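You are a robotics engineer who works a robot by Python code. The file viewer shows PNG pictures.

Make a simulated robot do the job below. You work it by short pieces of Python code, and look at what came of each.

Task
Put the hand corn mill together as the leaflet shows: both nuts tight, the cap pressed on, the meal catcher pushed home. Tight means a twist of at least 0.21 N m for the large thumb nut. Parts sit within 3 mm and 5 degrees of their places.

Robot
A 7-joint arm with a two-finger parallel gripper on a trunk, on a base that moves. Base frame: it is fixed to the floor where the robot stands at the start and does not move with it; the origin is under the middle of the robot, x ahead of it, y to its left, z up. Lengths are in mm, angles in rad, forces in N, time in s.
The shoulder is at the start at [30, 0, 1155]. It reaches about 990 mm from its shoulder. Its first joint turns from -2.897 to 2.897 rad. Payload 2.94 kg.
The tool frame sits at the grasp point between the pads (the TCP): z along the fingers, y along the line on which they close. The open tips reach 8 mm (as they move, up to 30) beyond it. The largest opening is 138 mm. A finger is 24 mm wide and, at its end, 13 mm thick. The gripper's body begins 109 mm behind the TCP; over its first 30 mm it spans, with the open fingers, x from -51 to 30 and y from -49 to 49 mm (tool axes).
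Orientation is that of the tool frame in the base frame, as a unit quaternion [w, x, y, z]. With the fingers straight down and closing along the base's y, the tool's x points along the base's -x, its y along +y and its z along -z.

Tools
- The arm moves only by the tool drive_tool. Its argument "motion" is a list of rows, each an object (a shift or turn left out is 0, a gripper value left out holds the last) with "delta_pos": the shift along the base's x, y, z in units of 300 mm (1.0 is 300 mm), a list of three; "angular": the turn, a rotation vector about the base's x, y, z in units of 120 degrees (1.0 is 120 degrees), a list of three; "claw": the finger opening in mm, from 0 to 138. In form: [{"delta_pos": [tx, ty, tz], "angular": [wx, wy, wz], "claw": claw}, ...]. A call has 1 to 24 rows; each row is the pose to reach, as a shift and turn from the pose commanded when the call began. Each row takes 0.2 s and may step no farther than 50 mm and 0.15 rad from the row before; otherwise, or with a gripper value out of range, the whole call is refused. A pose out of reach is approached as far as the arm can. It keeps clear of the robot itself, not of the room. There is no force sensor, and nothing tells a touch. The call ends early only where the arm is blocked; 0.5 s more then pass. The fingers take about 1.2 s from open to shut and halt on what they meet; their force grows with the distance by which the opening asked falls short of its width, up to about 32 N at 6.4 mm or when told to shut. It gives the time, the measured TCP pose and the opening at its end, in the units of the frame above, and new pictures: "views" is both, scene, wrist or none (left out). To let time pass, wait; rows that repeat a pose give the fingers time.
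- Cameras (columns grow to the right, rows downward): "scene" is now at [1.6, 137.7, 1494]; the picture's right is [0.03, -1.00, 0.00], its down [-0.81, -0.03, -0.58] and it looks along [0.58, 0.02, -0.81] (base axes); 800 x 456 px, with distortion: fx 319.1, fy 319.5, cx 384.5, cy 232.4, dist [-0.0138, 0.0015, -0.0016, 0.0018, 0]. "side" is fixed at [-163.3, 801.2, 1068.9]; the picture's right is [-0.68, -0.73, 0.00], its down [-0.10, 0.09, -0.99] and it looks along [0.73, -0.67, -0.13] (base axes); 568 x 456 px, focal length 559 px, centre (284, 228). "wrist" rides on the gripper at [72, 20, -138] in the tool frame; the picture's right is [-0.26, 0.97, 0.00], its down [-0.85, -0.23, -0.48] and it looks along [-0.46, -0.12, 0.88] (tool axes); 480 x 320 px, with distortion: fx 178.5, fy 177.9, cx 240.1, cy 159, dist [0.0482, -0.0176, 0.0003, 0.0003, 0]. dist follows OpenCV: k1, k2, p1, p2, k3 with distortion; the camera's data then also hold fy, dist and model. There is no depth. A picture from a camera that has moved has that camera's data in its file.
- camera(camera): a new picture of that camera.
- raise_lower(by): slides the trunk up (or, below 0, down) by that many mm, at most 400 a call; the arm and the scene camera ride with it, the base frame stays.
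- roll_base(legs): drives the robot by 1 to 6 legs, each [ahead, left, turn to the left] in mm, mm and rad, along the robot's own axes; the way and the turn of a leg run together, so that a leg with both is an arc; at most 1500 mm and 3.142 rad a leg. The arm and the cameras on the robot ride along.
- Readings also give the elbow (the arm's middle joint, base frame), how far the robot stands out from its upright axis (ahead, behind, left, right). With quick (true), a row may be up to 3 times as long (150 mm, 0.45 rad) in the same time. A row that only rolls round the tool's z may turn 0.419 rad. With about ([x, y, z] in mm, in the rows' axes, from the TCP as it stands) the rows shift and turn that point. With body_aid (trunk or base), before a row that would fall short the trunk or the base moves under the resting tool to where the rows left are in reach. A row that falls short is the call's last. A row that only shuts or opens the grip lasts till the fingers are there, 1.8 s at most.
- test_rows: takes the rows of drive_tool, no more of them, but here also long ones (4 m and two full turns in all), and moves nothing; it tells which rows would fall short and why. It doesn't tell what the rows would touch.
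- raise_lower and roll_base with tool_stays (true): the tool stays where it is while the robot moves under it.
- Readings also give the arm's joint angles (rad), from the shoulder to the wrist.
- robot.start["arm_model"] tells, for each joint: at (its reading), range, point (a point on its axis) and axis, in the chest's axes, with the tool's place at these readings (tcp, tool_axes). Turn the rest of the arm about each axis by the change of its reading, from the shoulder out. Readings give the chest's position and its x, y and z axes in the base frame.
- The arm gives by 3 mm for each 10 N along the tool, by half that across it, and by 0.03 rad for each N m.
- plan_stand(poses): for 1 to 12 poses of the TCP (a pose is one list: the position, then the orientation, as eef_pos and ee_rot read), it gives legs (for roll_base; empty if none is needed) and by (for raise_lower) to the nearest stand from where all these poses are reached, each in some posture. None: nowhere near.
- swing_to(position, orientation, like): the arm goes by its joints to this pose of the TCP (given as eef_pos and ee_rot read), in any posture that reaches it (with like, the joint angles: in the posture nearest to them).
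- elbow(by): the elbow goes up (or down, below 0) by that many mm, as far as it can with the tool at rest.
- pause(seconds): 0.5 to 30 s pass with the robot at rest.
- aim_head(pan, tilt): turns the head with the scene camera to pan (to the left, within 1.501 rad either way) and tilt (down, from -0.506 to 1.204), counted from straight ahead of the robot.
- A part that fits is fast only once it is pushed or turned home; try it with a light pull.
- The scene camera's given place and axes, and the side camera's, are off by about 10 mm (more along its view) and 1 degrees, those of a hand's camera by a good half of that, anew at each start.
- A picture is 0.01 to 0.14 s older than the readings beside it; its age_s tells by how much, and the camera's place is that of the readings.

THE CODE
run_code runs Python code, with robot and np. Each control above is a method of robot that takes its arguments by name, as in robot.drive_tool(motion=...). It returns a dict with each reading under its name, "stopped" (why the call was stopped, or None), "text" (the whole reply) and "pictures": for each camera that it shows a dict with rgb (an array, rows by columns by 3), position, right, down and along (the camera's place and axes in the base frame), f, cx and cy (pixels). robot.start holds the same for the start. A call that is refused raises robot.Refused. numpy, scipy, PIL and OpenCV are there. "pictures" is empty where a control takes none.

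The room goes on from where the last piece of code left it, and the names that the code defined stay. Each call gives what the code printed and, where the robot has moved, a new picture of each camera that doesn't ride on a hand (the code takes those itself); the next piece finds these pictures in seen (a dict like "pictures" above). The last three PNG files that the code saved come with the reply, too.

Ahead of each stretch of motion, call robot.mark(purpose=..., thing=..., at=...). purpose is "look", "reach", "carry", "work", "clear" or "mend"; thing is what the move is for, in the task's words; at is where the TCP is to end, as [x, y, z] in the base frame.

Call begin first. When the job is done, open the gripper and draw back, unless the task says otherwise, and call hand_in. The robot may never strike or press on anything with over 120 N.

Request:
begin()

```text
The code runs in /workdir/runs/start0.
time: 0.0
eef_pos: [335.5, 272.2, 1064.8]
ee_rot: [-0.001, -0.001, 1.0, 0.001]
gripper_width: 137.8
joint angles: [-0.949, 0.19, -0.25, 1.976, 0.056, 0.983, 0.674]
elbow: [95.1, 78.1, 1499.6]
trunk travel left (down, up): [-375.0, 79.0]
robot x, y, heading: [2.8, 1.5, -0.004]
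stands out: [388.0, 283.0, 365.0, 283.0]
chest position: [0.4, 0.6, 1155.5]
chest axes: [[1.0, 0.0, 0.0], [0.0, 1.0, 0.0], [0.0, 0.0, 1.0]]
head pan, tilt: [0.033, 0.948]
at 0 s; pictures: scene, side
```

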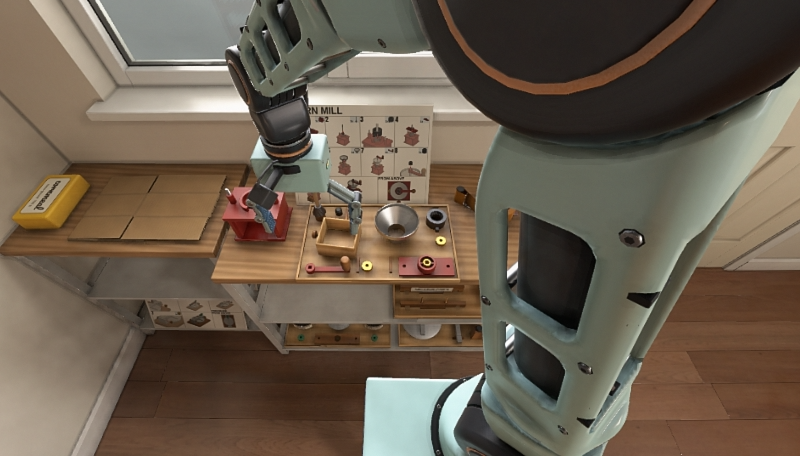

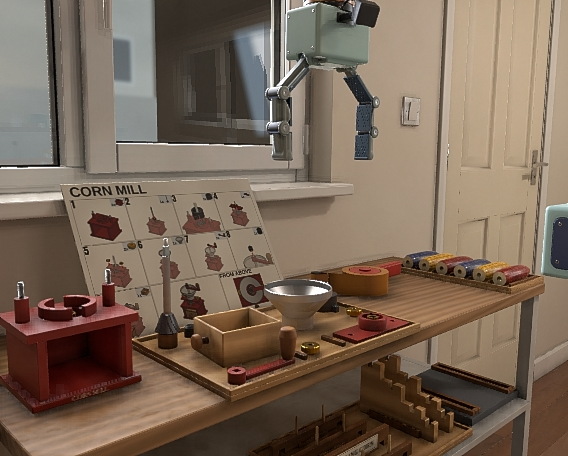

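```python
import cv2, json
from PIL import Image
print(robot.start.keys())
for k,v in robot.start.items():
    if k not in('pictures',): print(k, v if k!='text' else '')
for c,p in robot.start['pictures'].items():
    print(c,{k:v for k,v in p.items() if k!='rgb'})
def save(rgb,name,box=None,s=1):
    im=Image.fromarray(np.asarray(rgb).astype(np.uint8))
    if box: im=im.crop(box)
    if s!=1: im=im.resize((int(im.width*s),int(im.height*s)),Image.LANCZOS)
    im.save(name)
P=robot.start['pictures']
save(P['scene']['rgb'],'a.png',(200,90,480,300),5)
save(P['side']['rgb'],'b.png',(0,160,440,440),3.2)
r=robot.camera(camera='wrist')
print({k:v for k,v in r['pictures']['wrist'].items() if k!='rgb'})
save(r['pictures']['wrist']['rgb'],'c.png',None,3)
```

```text
dict_keys(['stopped', 'text', 'time', 'eef_pos', 'ee_rot', 'gripper_width', 'joint angles', 'elbow', 'trunk travel left (down, up)', 'robot x, y, heading', 'stands out', 'chest position', 'chest axes', 'head pan, tilt', 'pictures', 'arm_model'])
stopped None
text 
time 0.0
eef_pos [335.5, 272.2, 1064.8]
ee_rot [-0.001, -0.001, 1.0, 0.001]
gripper_width 137.8
joint angles [-0.949, 0.19, -0.25, 1.976, 0.056, 0.983, 0.674]
elbow [95.1, 78.1, 1499.6]
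trunk travel left (down, up) [-375.0, 79.0]
robot x, y, heading [2.8, 1.5, -0.004]
stands out [388.0, 283.0, 365.0, 283.0]
chest position [0.4, 0.6, 1155.5]
chest axes [[1.0, 0.0, 0.0], [0.0, 1.0, 0.0], [0.0, 0.0, 1.0]]
head pan, tilt [0.033, 0.948]
arm_model {'at': [-0.95016, 0.18989, -0.24906, 1.97606, 0.05603, 0.9821, 0.67422], 'range': [[-2.86234, 2.86234], [-1.46608, 2.05949], [-2.56563, 2.56563], [0.03491, 2.56563], [-2.86234, 2.86234], [-2.00713, 2.00713], [-3.00197, 3.00197]], 'point': [[30.0, 0.0, -140.0], [30.0, 0.0, 0.0], [41.9, 16.6, 106.1], [95.3, 76.9, 347.3], [181.7, 148.4, 313.5], [336.3, 271.9, 181.3], [336.3, 271.9, 111.3]], 'axis': [[0.0, 0.0, -1.0], [-0.8136, 0.5815, 0.0], [0.1098, 0.1536, 0.982], [-0.6476, 0.7605, -0.0465], [0.6496, 0.5192, -0.5553], [-0.6243, 0.7812, 0.0001], [-0.0001, 0.0, -1.0]], 'slides': [False, False, False, False, False, False, False], 'tcp': [336.3, 271.9, -90.7], 'tool_axes': [[-1.0, 0.0, 0.0001], [0.0, 1.0, 0.0], [-0.0001, 0.0, -1.0]]}
scene {'position': array([   1.6,  137.7, 1494. ]), 'right': array([ 0.0331, -0.9995,  0.    ]), 'down': array([-0.8116, -0.0269, -0.5836]), 'along': array([ 0.5833,  0.0193, -0.8121]), 'f': 319.1, 'cx': 384.5, 'cy': 232.4, 'fy': 319.5, 'dist': array([-0.0138,  0.0015, -0.0016,  0.0018,  0.    ]), 'model': 'radial', 'age_s': 0.046}
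wrist {'position': array([ 265. ,  291.9, 1201.8]), 'right': array([2.621e-01, 9.650e-01, 1.000e-04]), 'down': array([ 0.8483, -0.2305,  0.4766]), 'along': array([ 0.46  , -0.1248, -0.8792]), 'f': 178.5, 'cx': 240.1, 'cy': 159.0, 'fy': 177.9, 'dist': array([ 0.0482, -0.0176,  0.0003,  0.0003,  0.    ]), 'model': 'radial', 'age_s': 0.032}
side {'position': array([-163.3,  801.2, 1068.9]), 'right': array([-0.6785, -0.7346,  0.    ]), 'down': array([-0.0971,  0.0897, -0.9912]), 'along': array([ 0.7281, -0.6726, -0.1321]), 'f': 559.0, 'cx': 284.0, 'cy': 228.0, 'age_s': 0.025}
{'position': array([ 265. ,  291.9, 1201.8]), 'right': array([2.621e-01, 9.650e-01, 1.000e-04]), 'down': array([ 0.8483, -0.2305,  0.4766]), 'along': array([ 0.46  , -0.1248, -0.8792]), 'f': 178.5, 'cx': 240.1, 'cy': 159.0, 'fy': 177.9, 'dist': array([ 0.0482, -0.0176,  0.0003,  0.0003,  0.    ]), 'model': 'radial', 'age_s': 0.032}
at 0 s; pictures: a.png, b.png, c.png
```

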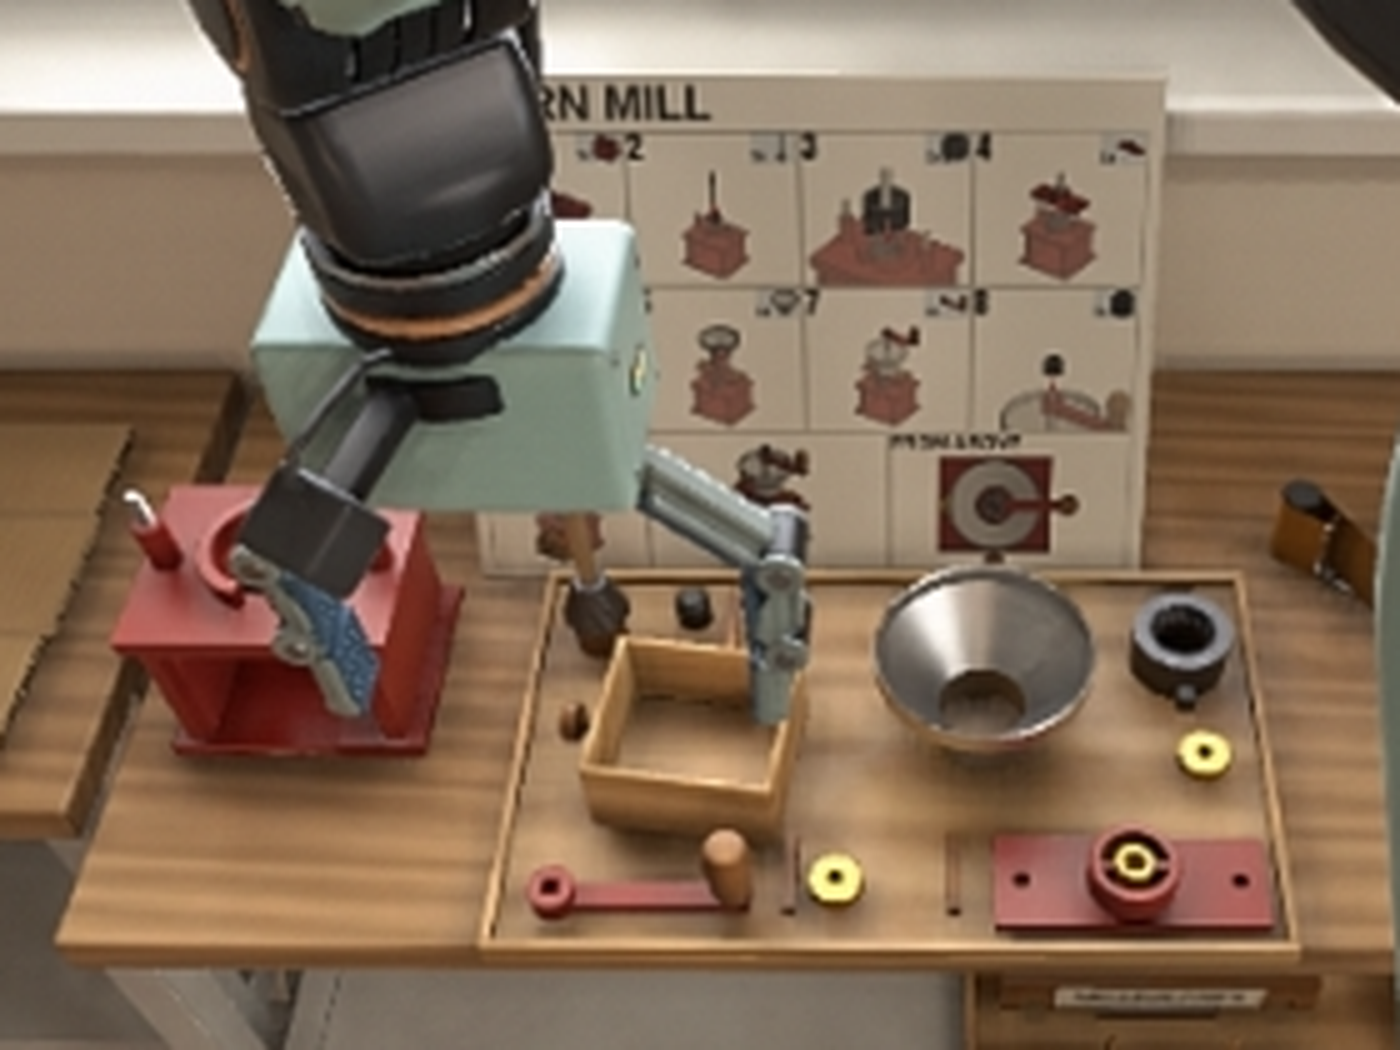

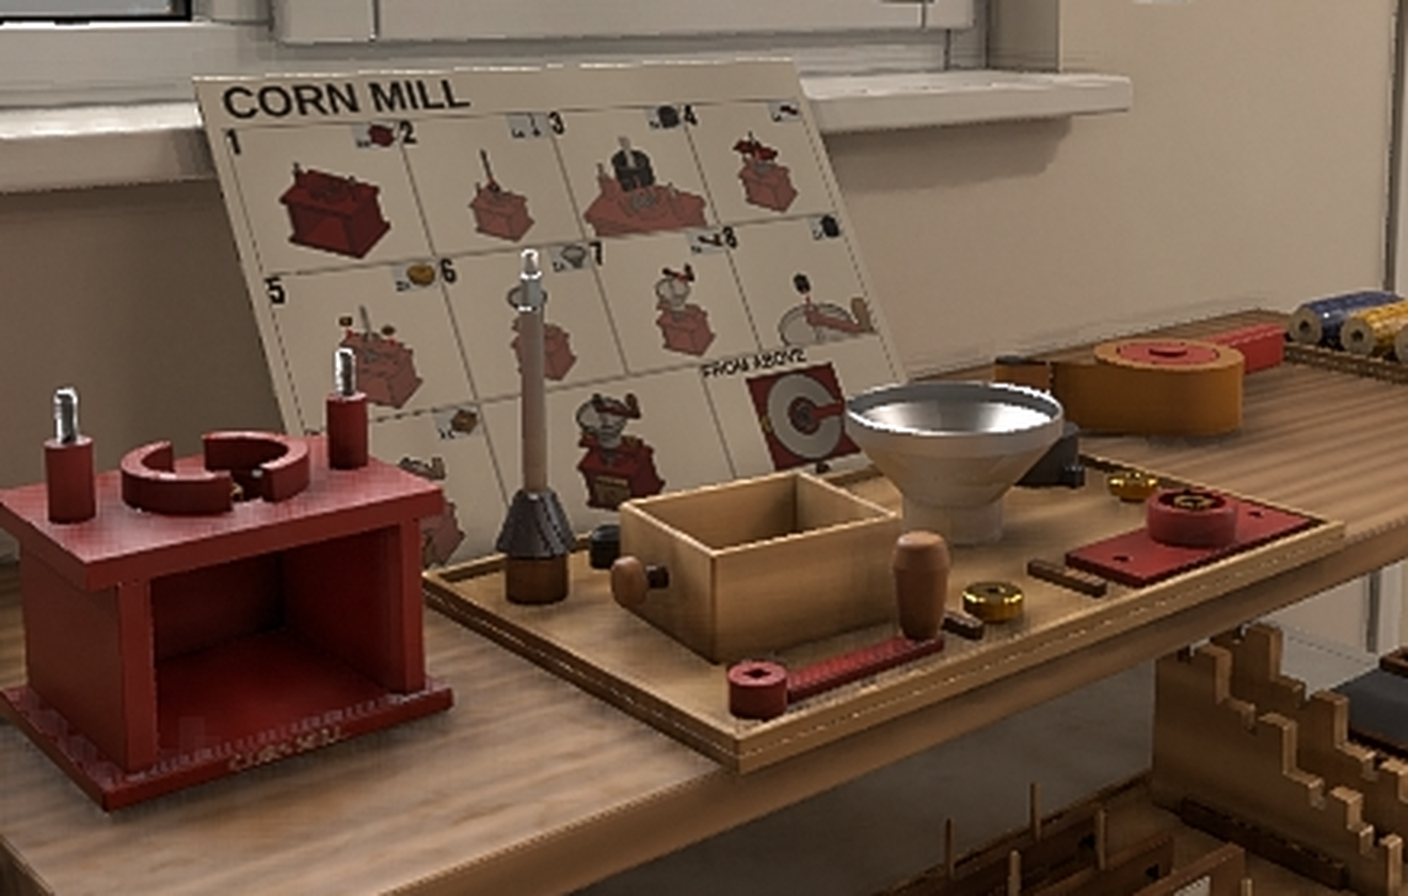

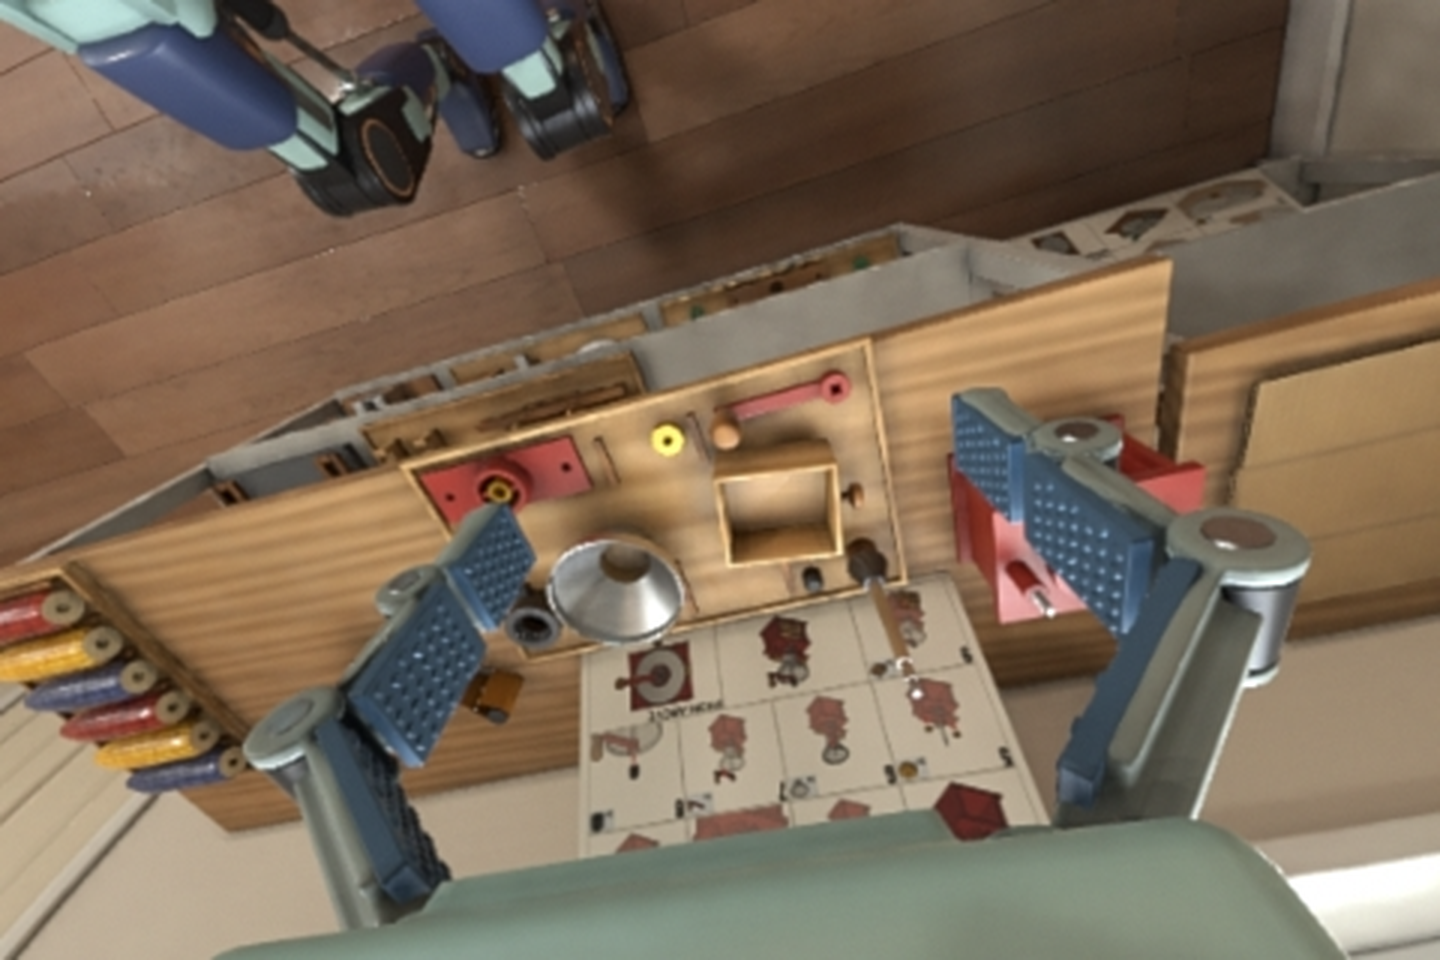

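```python
side0=P['side']; scene0=P['scene']; wrist0=r['pictures']['wrist']
save(side0['rgb'],'a.png',(55,170,295,350),6)
save(scene0['rgb'],'b.png',(295,100,440,210),10)
save(side0['rgb'],'c.png',(0,260,160,420),8)
```

```text
at 0 s; pictures: a.png, b.png, c.png
```

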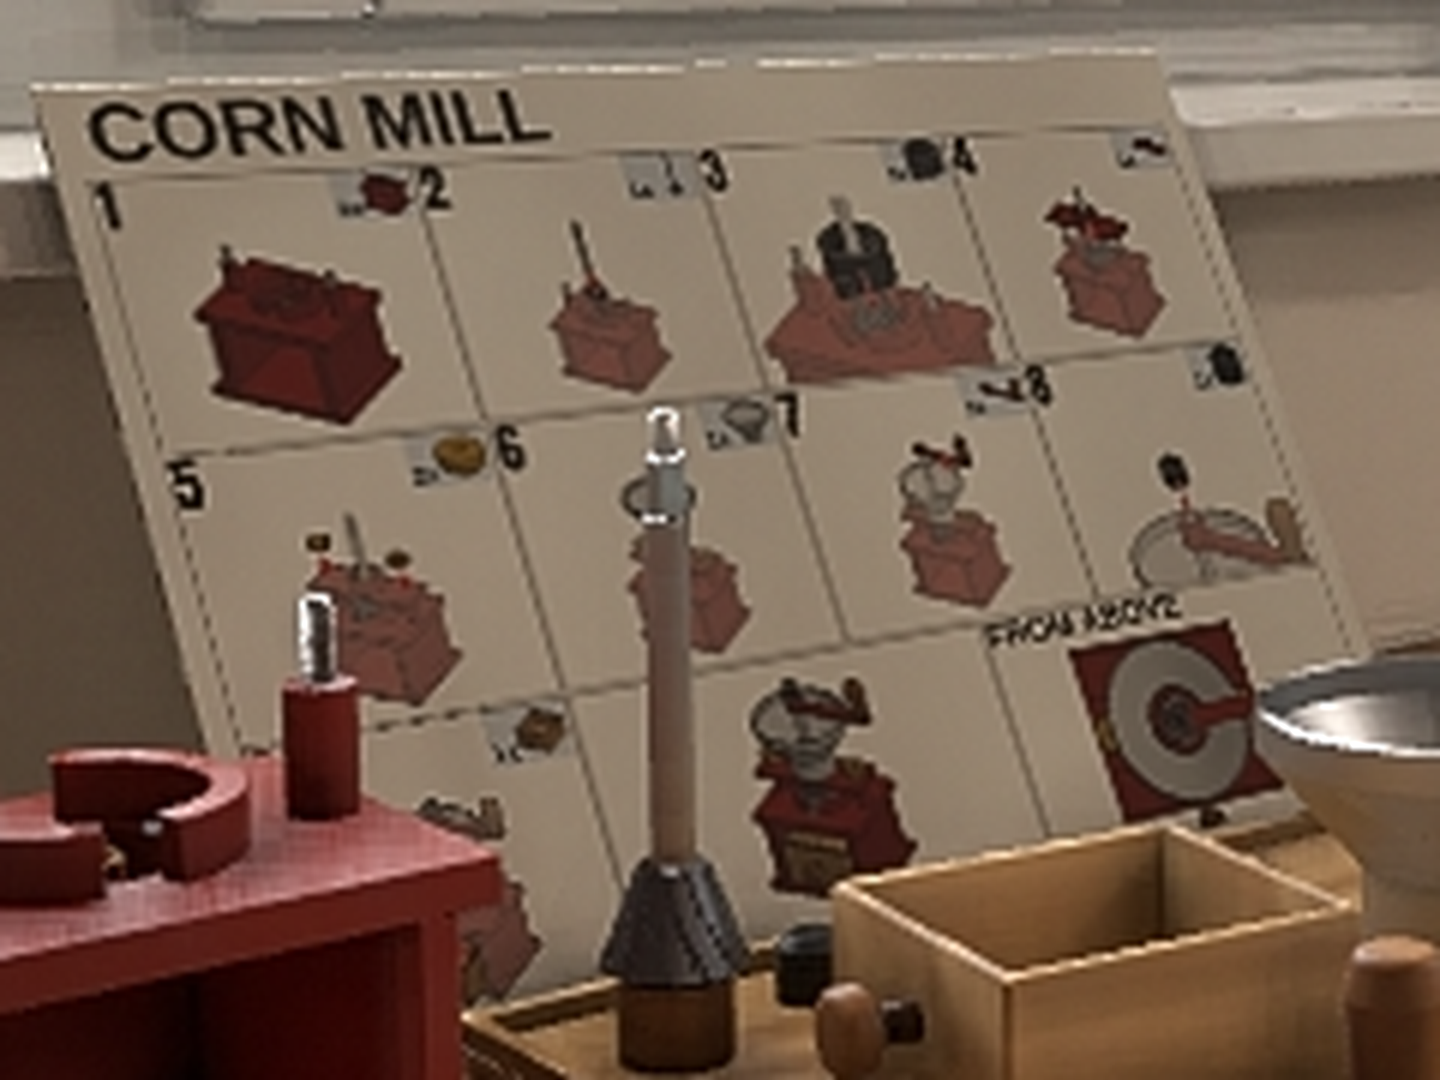

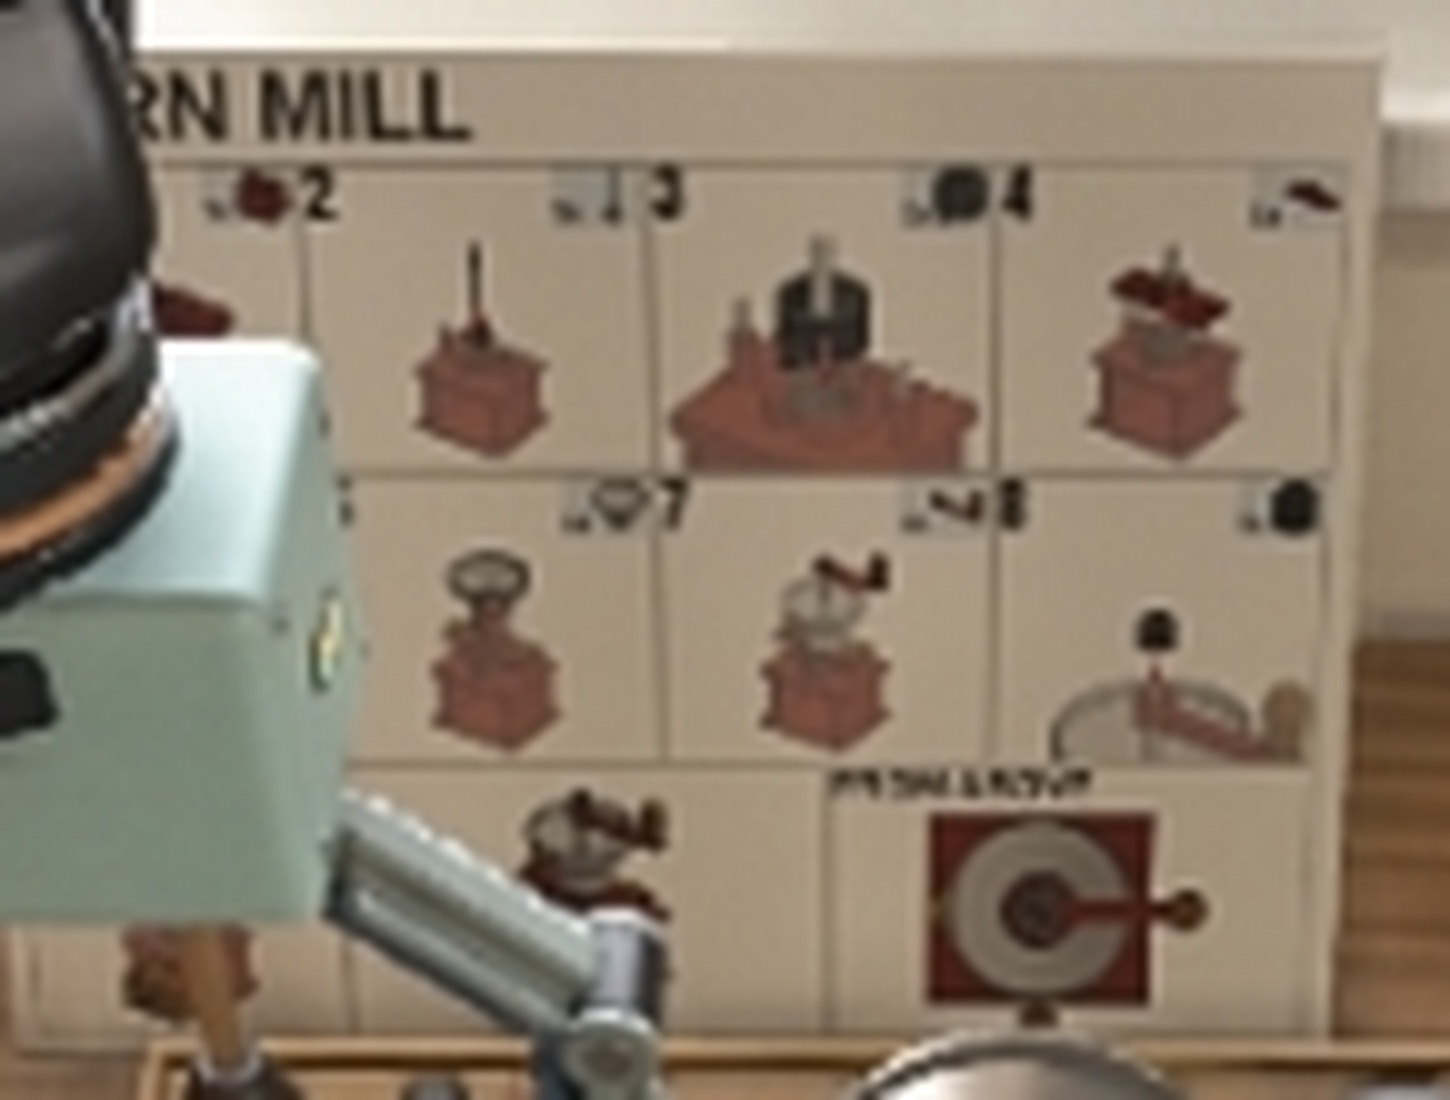

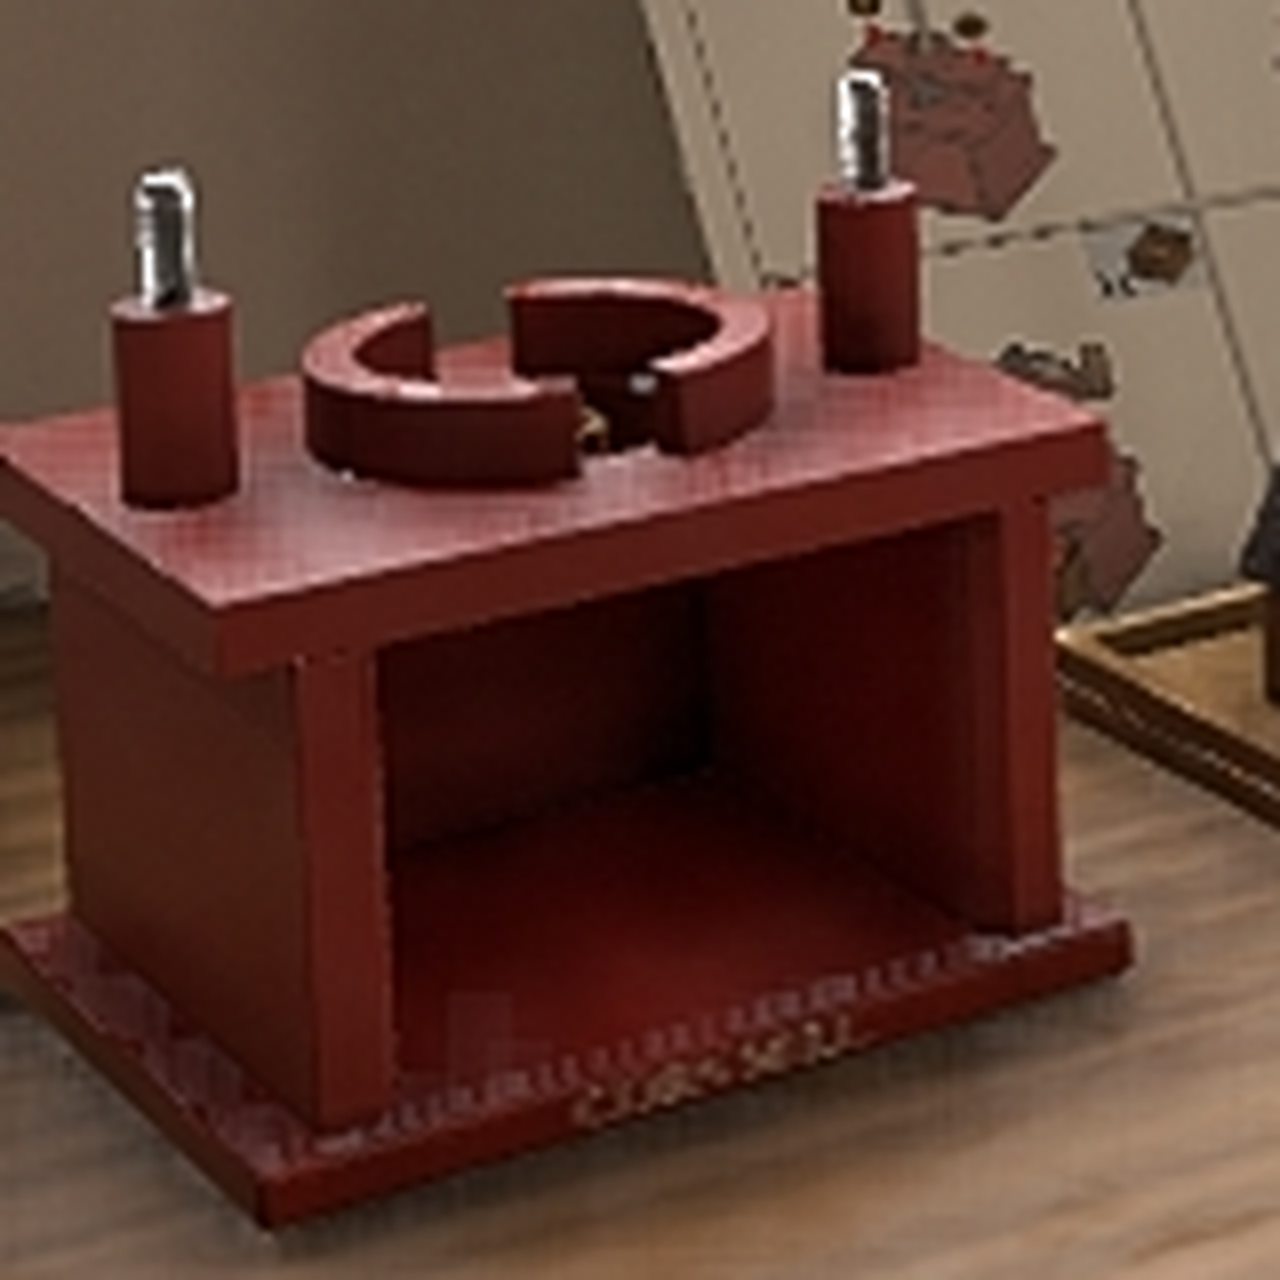

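```python
from scipy.spatial.transform import Rotation as Rot
from scipy.optimize import least_squares
from PIL import ImageDraw
np.set_printoptions(precision=2,suppress=True,linewidth=160)
def camR(c): 
    M=np.array([c['right'],c['down'],c['along']],float)
    u,s,vt=np.linalg.svd(M); return u@vt
def Kd(c):
    K=np.array([[c['f'],0,c['cx']],[0,c.get('fy',c['f']),c['cy']],[0,0,1.]])
    return K,np.array(c.get('dist',np.zeros(5)),float)
def proj(c,X):
    X=np.asarray(X,float); Y=(X.reshape(-1,3)-c['position'])@camR(c).T
    K,d=Kd(c); x=Y[:,0]/Y[:,2]; y=Y[:,1]/Y[:,2]; r2=x*x+y*y
    k=1+d[0]*r2+d[1]*r2*r2
    xd=x*k+2*d[2]*x*y+d[3]*(r2+2*x*x); yd=y*k+d[2]*(r2+2*y*y)+2*d[3]*x*y
    o=np.c_[K[0,0]*xd+K[0,2],K[1,1]*yd+K[1,2]]
    return o[0] if X.ndim==1 else o
def ray(c,uv):
    K,d=Kd(c); p=cv2.undistortPoints(np.array(uv,float).reshape(1,1,2),K,d).ravel()
    v=camR(c).T@np.array([p[0],p[1],1.]); return v/np.linalg.norm(v)
def onz(c,uv,z):
    v=ray(c,uv); return c['position']+v*(z-c['position'][2])/v[2]
def tri(obs):
    A=np.zeros((3,3));b=np.zeros(3)
    for c,uv in obs:
        v=ray(c,uv);M=np.eye(3)-np.outer(v,v);A+=M;b+=M@c['position']
    X=np.linalg.solve(A,b)
    X=least_squares(lambda X:np.concatenate([proj(c,X)-uv for c,uv in obs]),X).x
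    return X,np.array([proj(c,X)-uv for c,uv in obs])
def Z(u,v,box,s): return np.array([box[0]+(u+.5)/s-.5,box[1]+(v+.5)/s-.5])
sc=lambda u,v:Z(u,v,(200,90),5); sd=lambda u,v:Z(u,v,(0,160),3.2); wr=lambda u,v:Z(u,v,(0,0),3)
pts={
'trayFL':[(scene0,sc(482,944)),(side0,sd(739,738)),(wrist0,wr(870,338))],
'trayFR':[(scene0,sc(1297,946)),(side0,sd(1345,523)),(wrist0,wr(400,464))],
'trayBL':[(scene0,sc(550,571)),(side0,sd(422,572)),(wrist0,wr(906,582))],
'crankhole':[(scene0,sc(550,886)),(side0,sd(757,672)),(wrist0,wr(836,387))],
'knobtop':[(scene0,sc(725,848)),(side0,sd(920,537)),(wrist0,wr(726,436))],
'nut1':[(scene0,sc(834,877)),(side0,sd(993,592)),(wrist0,wr(667,440))],
'nut2':[(scene0,sc(1205,751)),(side0,sd(1133,479))],
'bridgeC':[(scene0,sc(1135,861)),(side0,sd(1192,499)),(wrist0,wr(498,491))],
'bridgeL':[(scene0,sc(1021,879)),(side0,sd(1122,558)),(wrist0,wr(566,467))],
'bridgeR':[(scene0,sc(1241,880)),(side0,sd(1255,513)),(wrist0,wr(450,497))],
'shafttop':[(side0,sd(530,252)),(wrist0,wr(917,692))],
'studL':[(scene0,sc(133,497)),(side0,sd(65,392))],
'studR':[(side0,sd(344,351)),(wrist0,wr(1049,611))],
'drFL':[(scene0,sc(581,768)),(side0,sd(716,553)),(wrist0,wr(836,463))],
'drBL':[(scene0,sc(620,637)),(side0,sd(620,505)),(wrist0,wr(842,556))],
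'drFR':[(scene0,sc(778,793)),(side0,sd(902,514)),(wrist0,wr(715,476))],
'drknob':[(scene0,sc(572,720)),(side0,sd(630,583)),(wrist0,wr(854,494))],
'hopper':[(scene0,sc(985,655)),(side0,sd(954,406)),(wrist0,wr(615,592))],
'cap':[(scene0,sc(692,602)),(side0,sd(607,530)),(wrist0,wr(813,581))],
'ring':[(scene0,sc(1183,630)),(wrist0,wr(530,627))],
'topFL':[(scene0,sc(113,646)),(side0,sd(86,563))],
'topFR':[(scene0,sc(388,645)),(side0,sd(442,488))],
'baseFL':[(scene0,sc(173,748)),(side0,sd(104,795))],
'baseFR':[(scene0,sc(427,749)),(side0,sd(452,690))],
'leafTR':[(scene0,sc(1166,78)),(side0,sd(793,60))],
}
for k,o in pts.items():
    X,e=tri(o); print(k,X,e.ravel())
```

```text
trayFL [392.73 380.72 761.73] [ 0.11 -6.24  0.9   1.06 -0.28 -3.56]
trayFR [392.83 -43.79 763.78] [ 1.34 -2.11 -1.75  0.15 -1.2  -3.84]
trayBL [645.42 386.88 769.16] [ 0.04 -6.41  1.86  1.41  1.74 -3.45]
crankhole [422.48 347.74 771.98] [ 0.26 -6.15  1.1   1.07  0.21 -3.55]
knobtop [423.45 251.59 811.28] [ 0.24 -5.73  0.61  0.85 -0.47 -3.92]
nut1 [429.85 197.38 770.63] [ 0.81 -4.81  0.21  0.53 -0.3  -4.07]
nut2 [503.38   2.61 774.52] [-0.74 -1.47  0.99  0.54]
bridgeC [432.13  41.31 786.01] [ 0.72 -3.69 -0.39  0.34 -0.77 -3.8 ]
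bridgeL [432.74  98.8  765.26] [ 0.83 -4.03 -0.41  0.36 -0.85 -4.15]
bridgeR [433.52 -16.84 765.73] [ 0.79 -3.34 -0.96  0.34 -1.28 -4.05]
shafttop [610.08 343.38 934.77] [0.19 0.18 0.23 0.2 ]
studL [566.43 575.84 904.55] [-4.5  -5.87  2.55  2.86]
studR [592.02 450.36 902.02] [0.57 0.61 0.77 0.72]
drFL [471.38 332.61 809.93] [ 0.18 -5.96  1.05  0.97  0.22 -3.65]
drBL [561.1  324.19 810.96] [ 0.43 -6.45  1.18  0.86  0.7  -4.43]
drFR [457.54 231.14 810.06] [-1.03 -5.49  0.86  1.04 -1.23 -3.11]
drknob [518.3  347.63 787.35] [ 0.68 -5.8   1.27  0.98  1.16 -3.63]
hopper [532.02 123.32 833.57] [-0.05 -5.09  0.94  0.55 -0.09 -3.67]
cap [613.73 296.14 779.07] [-0.3  -6.07  2.12  1.38  1.59 -2.97]
ring [576.31  10.26 798.33] [ 0.37 -3.52 -0.48 -3.63]
topFL [510.73 589.53 852.21] [-4.4  -6.07  2.49  2.53]
topFR [514.07 442.63 851.2 ] [-3.4  -5.14  2.49  2.19]
baseFL [506.79 589.86 763.9 ] [-3.74 -5.53  2.16  1.96]
baseFR [509.91 443.73 763.15] [-3.13 -5.01  2.29  1.83]
leafTR [ 769.54   40.8  1012.45] [-1.62 -2.44  1.82  1.64]
at 0 s; pictures: none, as the robot has not moved
```

```python
for uv in [(85,455),(140,335),(285,352),(480,350),(366,378),(366,455)]:
    print(uv,onz(scene0,uv,0))
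qd=[0,0,1,0]
poses=[[566,575,915]+qd,[580,513,1100]+qd,[576,10,800]+qd,[432,41,790]+qd,[422,347,790]+qd,[610,343,930]+qd,[503,2,790]+qd]
print(robot.plan_stand(poses=poses))
AM=robot.start['arm_model']
def fk(q):
    R=np.eye(3);t=np.zeros(3);pts=[]
    for i in range(7):
        a=np.array(AM['axis'][i]);a=a/np.linalg.norm(a);p=np.array(AM['point'][i])
        pts.append(R@p+t)
        Ri=Rot.from_rotvec(a*(q[i]-AM['at'][i])).as_matrix()
        t=R@(p-Ri@p)+t;R=R@Ri
    return R@np.array(AM['tcp'])+t, R@np.array(AM['tool_axes']).T, np.array(pts)
print(fk(robot.start['joint angles']))
print(r.keys()); print(r['text'])
```

```text
(85, 455) [ -33.62 1307.22    0.  ]
(140, 335) [ 437.56 1311.38    0.  ]
(285, 352) [388.22 605.32   0.  ]
(480, 350) [ 427.86 -284.28    0.  ]
(366, 378) [291.57 228.47   0.  ]
(366, 455) [ 13.91 210.71   0.  ]
{'stopped': None, 'text': 'legs: [[75.0, 300.0, 0.0]]\nby: 0.0', 'legs': [[75.0, 300.0, 0.0]], 'by': 0.0, 'pictures': {}}
(array([336.71, 271.1 , -90.71]), array([[-1.,  0., -0.],
       [ 0.,  1., -0.],
       [ 0., -0., -1.]]), array([[  30.  ,    0.  , -140.  ],
       [  30.  ,    0.  ,    0.  ],
       [  41.93,   16.6 ,  106.1 ],
       [  95.43,   76.83,  347.29],
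       [ 181.99,  148.15,  313.49],
       [ 336.86,  271.3 ,  181.29],
       [ 336.82,  271.25,  111.29]]))
dict_keys(['stopped', 'text', 'taken', 'pictures'])
taken
at 0 s; pictures: scene, side
```

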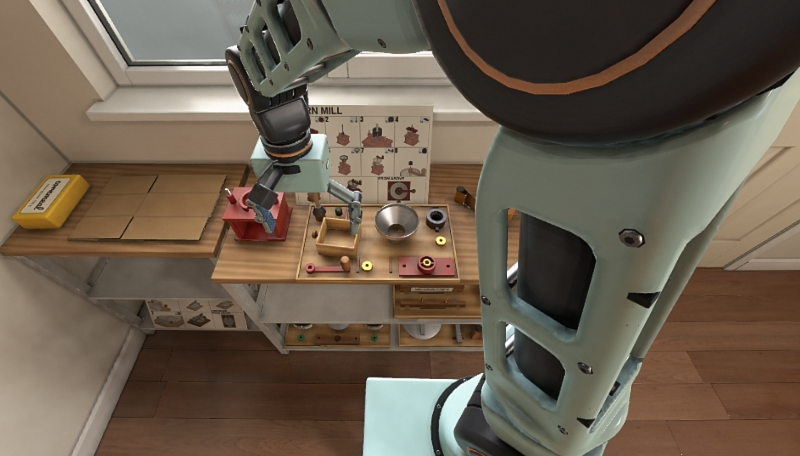

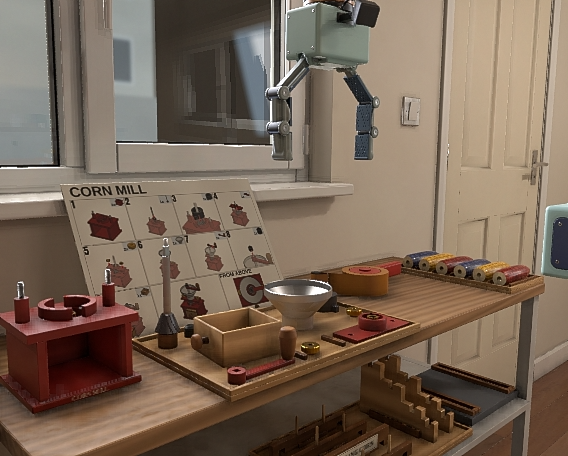

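```python
import pickle
def qR(q): return Rot.from_quat([q[1],q[2],q[3],q[0]]).as_matrix()
def Rq(R):
    x,y,z,w=Rot.from_matrix(R).as_quat(); return [w,x,y,z]
IM={}
def keep(name,pic,st):
    d=dict(pic); d['tcp']=np.array(st['eef_pos'],float); d['R']=qR(st['ee_rot']); d['q']=np.array(st['joint angles']); d['grip']=st['gripper_width']; d['chest']=np.array(st['chest position'])
    IM[name]=d; return d
keep('w0',wrist0,robot.start);keep('s0',scene0,robot.start);keep('d0',side0,robot.start)
robot.mark(purpose='reach',thing='stand between the parts tray and the corn mill',at=[365,542,1065])
st=robot.roll_base(legs=[[30,270,0]])
print(st['text'])
keep('s1',st['pictures']['scene'],st)
keep('w1',robot.camera(camera='wrist')['pictures']['wrist'],st)
keep('d1',robot.camera(camera='side')['pictures']['side'],st)
save(IM['w1']['rgb'],'a.png',None,3)
print({k:v for k,v in IM['w1'].items() if k!='rgb'})
print({k:v for k,v in IM['s1'].items() if k!='rgb'})
```

```text
time: 3.0
eef_pos: [367.5, 539.9, 1064.7]
ee_rot: [-0.001, 0.0, 1.0, 0.001]
gripper_width: 137.8
joint angles: [-0.949, 0.19, -0.25, 1.976, 0.056, 0.983, 0.674]
elbow: [127.2, 345.0, 1501.4]
trunk travel left (down, up): [-375.0, 79.0]
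robot x, y, heading: [30.9, 268.2, -0.005]
stands out: [388.0, 283.0, 365.0, 283.0]
chest position: [30.4, 267.6, 1154.5]
chest axes: [[1.0, -0.0015, 0.0002], [0.0015, 1.0, 0.0002], [-0.0002, -0.0002, 1.0]]
head pan, tilt: [0.033, 0.948]
{'position': array([ 295.8,  557.7, 1201.8]), 'right': array([ 0.26,  0.96, -0.  ]), 'down': array([ 0.85, -0.23,  0.48]), 'along': array([ 0.46, -0.13, -0.88]), 'f': 178.5, 'cx': 240.1, 'cy': 159.0, 'fy': 177.9, 'dist': array([ 0.05, -0.02,  0.  ,  0.  ,  0.  ]), 'model': 'radial', 'age_s': 0.019, 'tcp': array([ 367.5,  539.9, 1064.7]), 'R': array([[-1.,  0., -0.],
       [-0.,  1.,  0.],
       [ 0.,  0., -1.]]), 'q': array([-0.95,  0.19, -0.25,  1.98,  0.06,  0.98,  0.67]), 'grip': 137.8, 'chest': array([  30.4,  267.6, 1154.5])}
{'position': array([  32.2,  405.4, 1494. ]), 'right': array([ 0.03, -1.  , -0.  ]), 'down': array([-0.81, -0.03, -0.58]), 'along': array([ 0.58,  0.02, -0.81]), 'f': 319.1, 'cx': 384.5, 'cy': 232.4, 'fy': 319.5, 'dist': array([-0.01,  0.  , -0.  ,  0.  ,  0.  ]), 'model': 'radial', 'age_s': 0.034, 'tcp': array([ 367.5,  539.9, 1064.7]), 'R': array([[-1.,  0., -0.],
       [-0.,  1.,  0.],
       [ 0.,  0., -1.]]), 'q': array([-0.95,  0.19, -0.25,  1.98,  0.06,  0.98,  0.67]), 'grip': 137.8, 'chest': array([  30.4,  267.6, 1154.5])}
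at 3 s; pictures: scene, side, a.png
```

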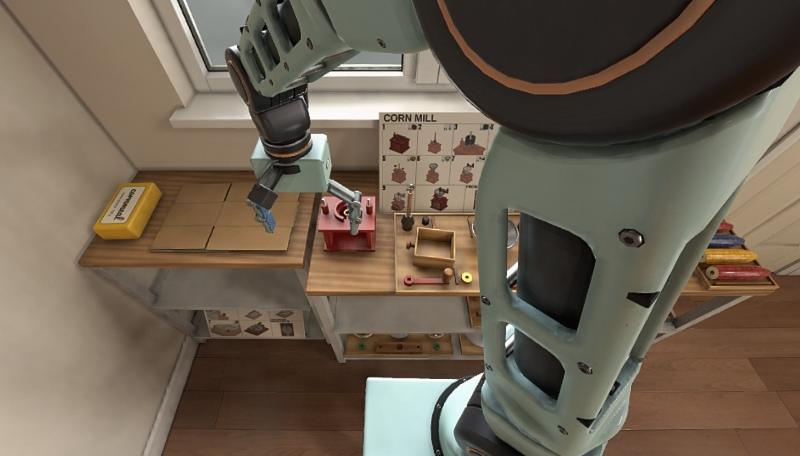

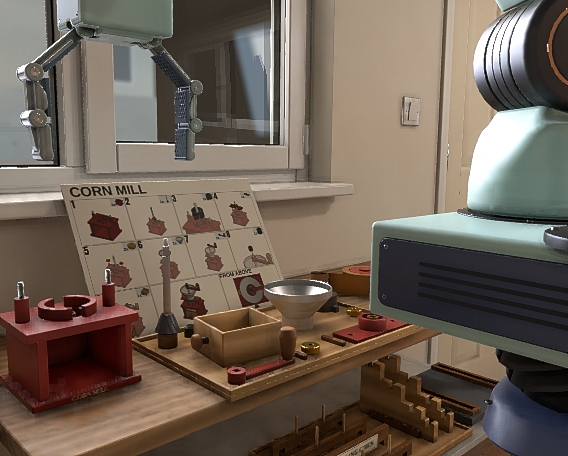

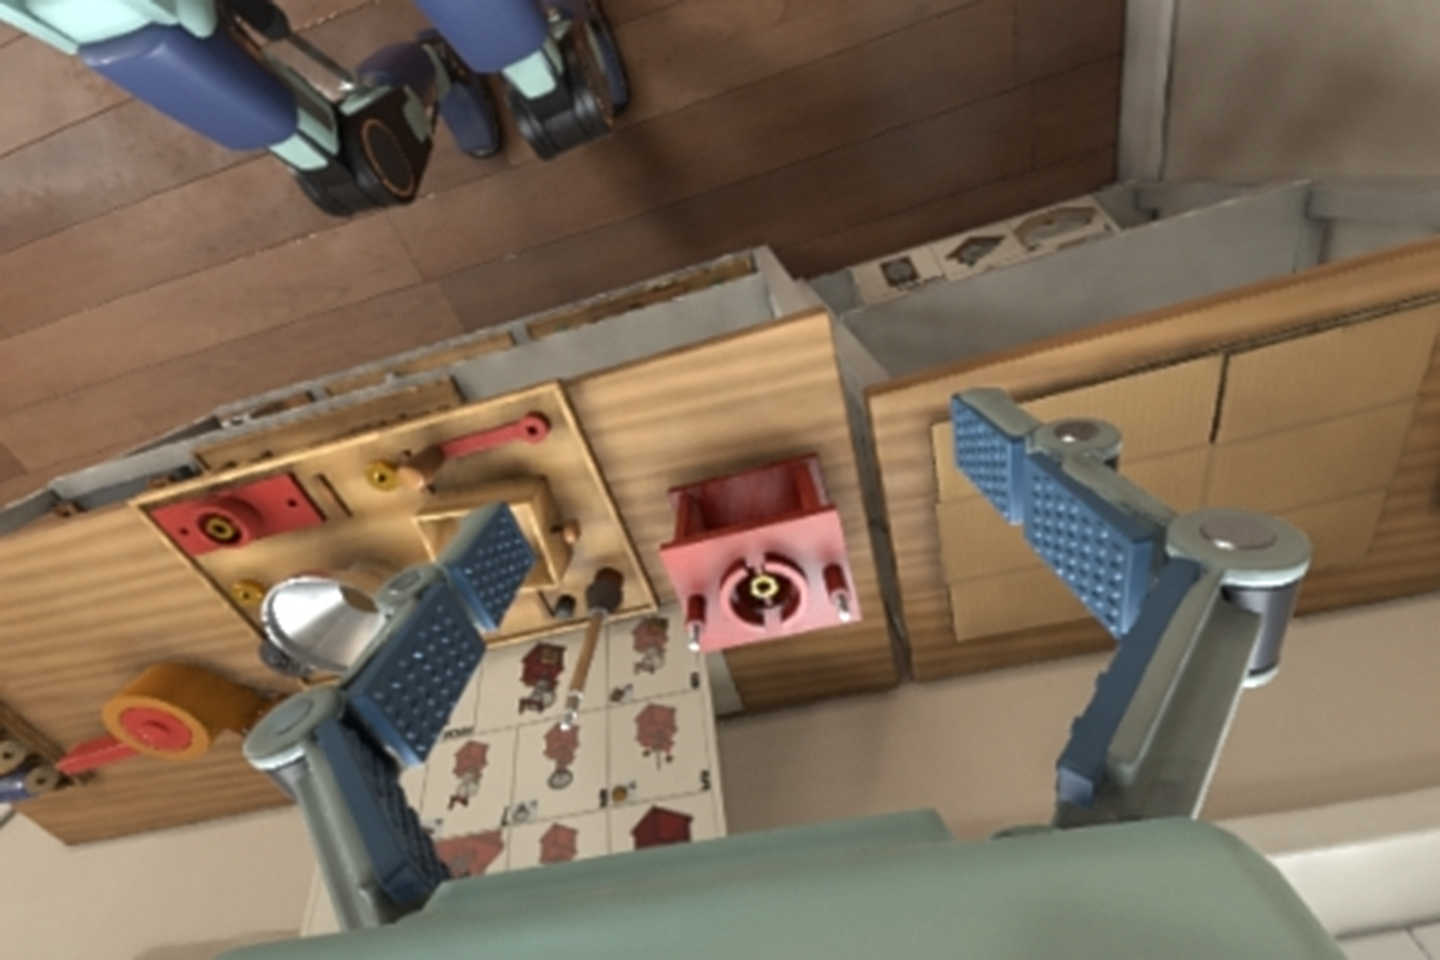

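```python
from scipy.spatial.transform import Slerp
R0=np.diag([-1.,1,-1])
def Rz(a): return Rot.from_euler('z',a,degrees=True).as_matrix()
def Ry(a): return Rot.from_euler('y',a,degrees=True).as_matrix()
def Rx(a): return Rot.from_euler('x',a,degrees=True).as_matrix()
def ori(yaw=0,tilt=0): return Rz(yaw)@Ry(-tilt)@R0   # tilt>0: fingers lean away from the camera side
CMD={'p':np.array([366.9,539.5,1064.6]),'R':Rz(np.degrees(0.0008))@R0,'claw':138.}
LOG=[]
def mkrows(seq):
    rows=[]
    for p,R,c in seq:
        d={'delta_pos':[float(x) for x in (p-CMD['p'])/300],'angular':[float(x) for x in Rot.from_matrix(R@CMD['R'].T).as_rotvec()/np.radians(120)]}
        if c is not None: d['claw']=float(c)
        rows.append(d)
    return rows
def plan(wps,v=40,w=0.13,blend=25,ease=True,n=None):
    """wps: list of (pos,R or None,claw or None); one flowing path with rounded corners"""
    Ps=[CMD['p']];Rs=[CMD['R']];Cs=[CMD['claw']]
    for wp in wps:
        p,R,c=(list(wp)+[None,None])[:3]
        Ps.append(np.array(p,float));Rs.append(Rs[-1] if R is None else R);Cs.append(Cs[-1] if c is None else c)
    Ps=np.array(Ps)
    L=[max(np.linalg.norm(Ps[i+1]-Ps[i]),Rot.from_matrix(Rs[i+1]@Rs[i].T).magnitude()*v/w,1e-3) for i in range(len(wps))]
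    S=np.r_[0,np.cumsum(L)];T=S[-1]
    sl=Slerp(S,Rot.from_matrix(np.array(Rs)))
    def pos(s):
        b=min(blend,s,T-s)
        ss=s+np.linspace(-b,b,21)
        return np.array([np.interp(ss,S,Ps[:,k]).mean() for k in range(3)])
    if n is None: n=max(1,int(np.ceil(T/v))+(1 if ease and T>v*0.8 else 0))
    st=np.ones(n)
    if ease and n>=3: st[0]=0.6;st[-1]=0.4
    ss=np.minimum(np.cumsum(st)/st.sum()*T,T)
    return [(pos(s),sl(s).as_matrix(),float(np.interp(s,S,Cs))) for s in ss]
def run(seq,views='wrist',name=None,quiet=False):
    global st
    while seq:
        k=min(24,len(seq));part=seq[:k];seq=seq[k:]
        rows=mkrows(part)
        if all(abs(r_.get('claw',CMD['claw'])-CMD['claw'])<1e-6 for r_ in rows):
            for r_ in rows: r_.pop('claw',None)
        st=robot.drive_tool(motion=rows,views=(views if not seq else 'none'))
        CMD['p'],CMD['R']=part[-1][0].copy(),part[-1][1].copy()
        if part[-1][2] is not None: CMD['claw']=part[-1][2]
        e=np.array(st['eef_pos'])-CMD['p'];er=Rot.from_matrix(qR(st['ee_rot'])@CMD['R'].T).as_rotvec()
        LOG.append((CMD['p'].copy(),CMD['R'].copy(),{k:v for k,v in st.items() if k!='pictures'}))
        if not quiet: print('t',st['time'],'cmd',CMD['p'],'err',e,'rot(mrad)',er*1000,'grip',st['gripper_width'],'q',st['joint angles'],'chestz',st['chest position'][2],'stopped',st['stopped'])
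        if st['stopped']:
            print(st['text']);break
    if name: snap(name)
    return st
def snap(name):
    pics=st['pictures']
    w_=pics['wrist'] if 'wrist' in pics else robot.camera(camera='wrist')['pictures']['wrist']
    for pre,pic in (('w',w_),('d',robot.camera(camera='side')['pictures']['side']),('s',robot.camera(camera='scene')['pictures']['scene'])):
        d=keep(pre+name,pic,st); d['cp']=CMD['p'].copy(); d['cR']=CMD['R'].copy()
def go(wps,name=None,**kw): return run(plan(wps,**kw),name=name,views='wrist' if name else 'none')
def test(wps,**kw):
    t=robot.test_rows(motion=mkrows(plan(wps,**kw))[:24]); print(t['text'])
IM['w1']['cp']=CMD['p'].copy();IM['w1']['cR']=CMD['R'].copy()
IM['w0']['cp']=np.array([336.2,272.1,1064.6]);IM['w0']['cR']=Rz(np.degrees(-0.0005))@R0
wp=[([530,480,975],ori(0),138)]
test(wp)
robot.mark(purpose='reach',thing='shaft with the cone burr',at=[610,343,925])
go(wp,name='2')
print(st['text'])
save(IM['w2']['rgb'],'a.png',None,3)
```

```text
every row is in reach
t 4.7 cmd [530. 480. 975.] err [-0.8 -0.2 -1.8] rot(mrad) [2. 4. 0.] grip 137.8 q [-0.62, 0.581, -0.258, 1.686, 0.182, 0.901, 0.288] chestz 1154.5 stopped None
time: 4.7
eef_pos: [529.2, 479.8, 973.2]
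ee_rot: [-0.002, 0.0, 1.0, 0.001]
gripper_width: 137.8
joint angles: [-0.62, 0.581, -0.258, 1.686, 0.182, 0.901, 0.288]
elbow: [248.0, 390.4, 1436.5]
joints allow a turn about the tool's z of: [3.316, -4.189]
trunk travel left (down, up): [-375.0, 79.0]
robot x, y, heading: [30.9, 268.4, -0.005]
stands out: [550.0, 283.0, 306.0, 283.0]
chest position: [30.4, 268.1, 1154.5]
chest axes: [[1.0, -0.0015, 0.0002], [0.0015, 1.0, 0.0], [-0.0002, 0.0, 1.0]]
head pan, tilt: [0.033, 0.948]
at 5 s; pictures: scene, side, a.png
```

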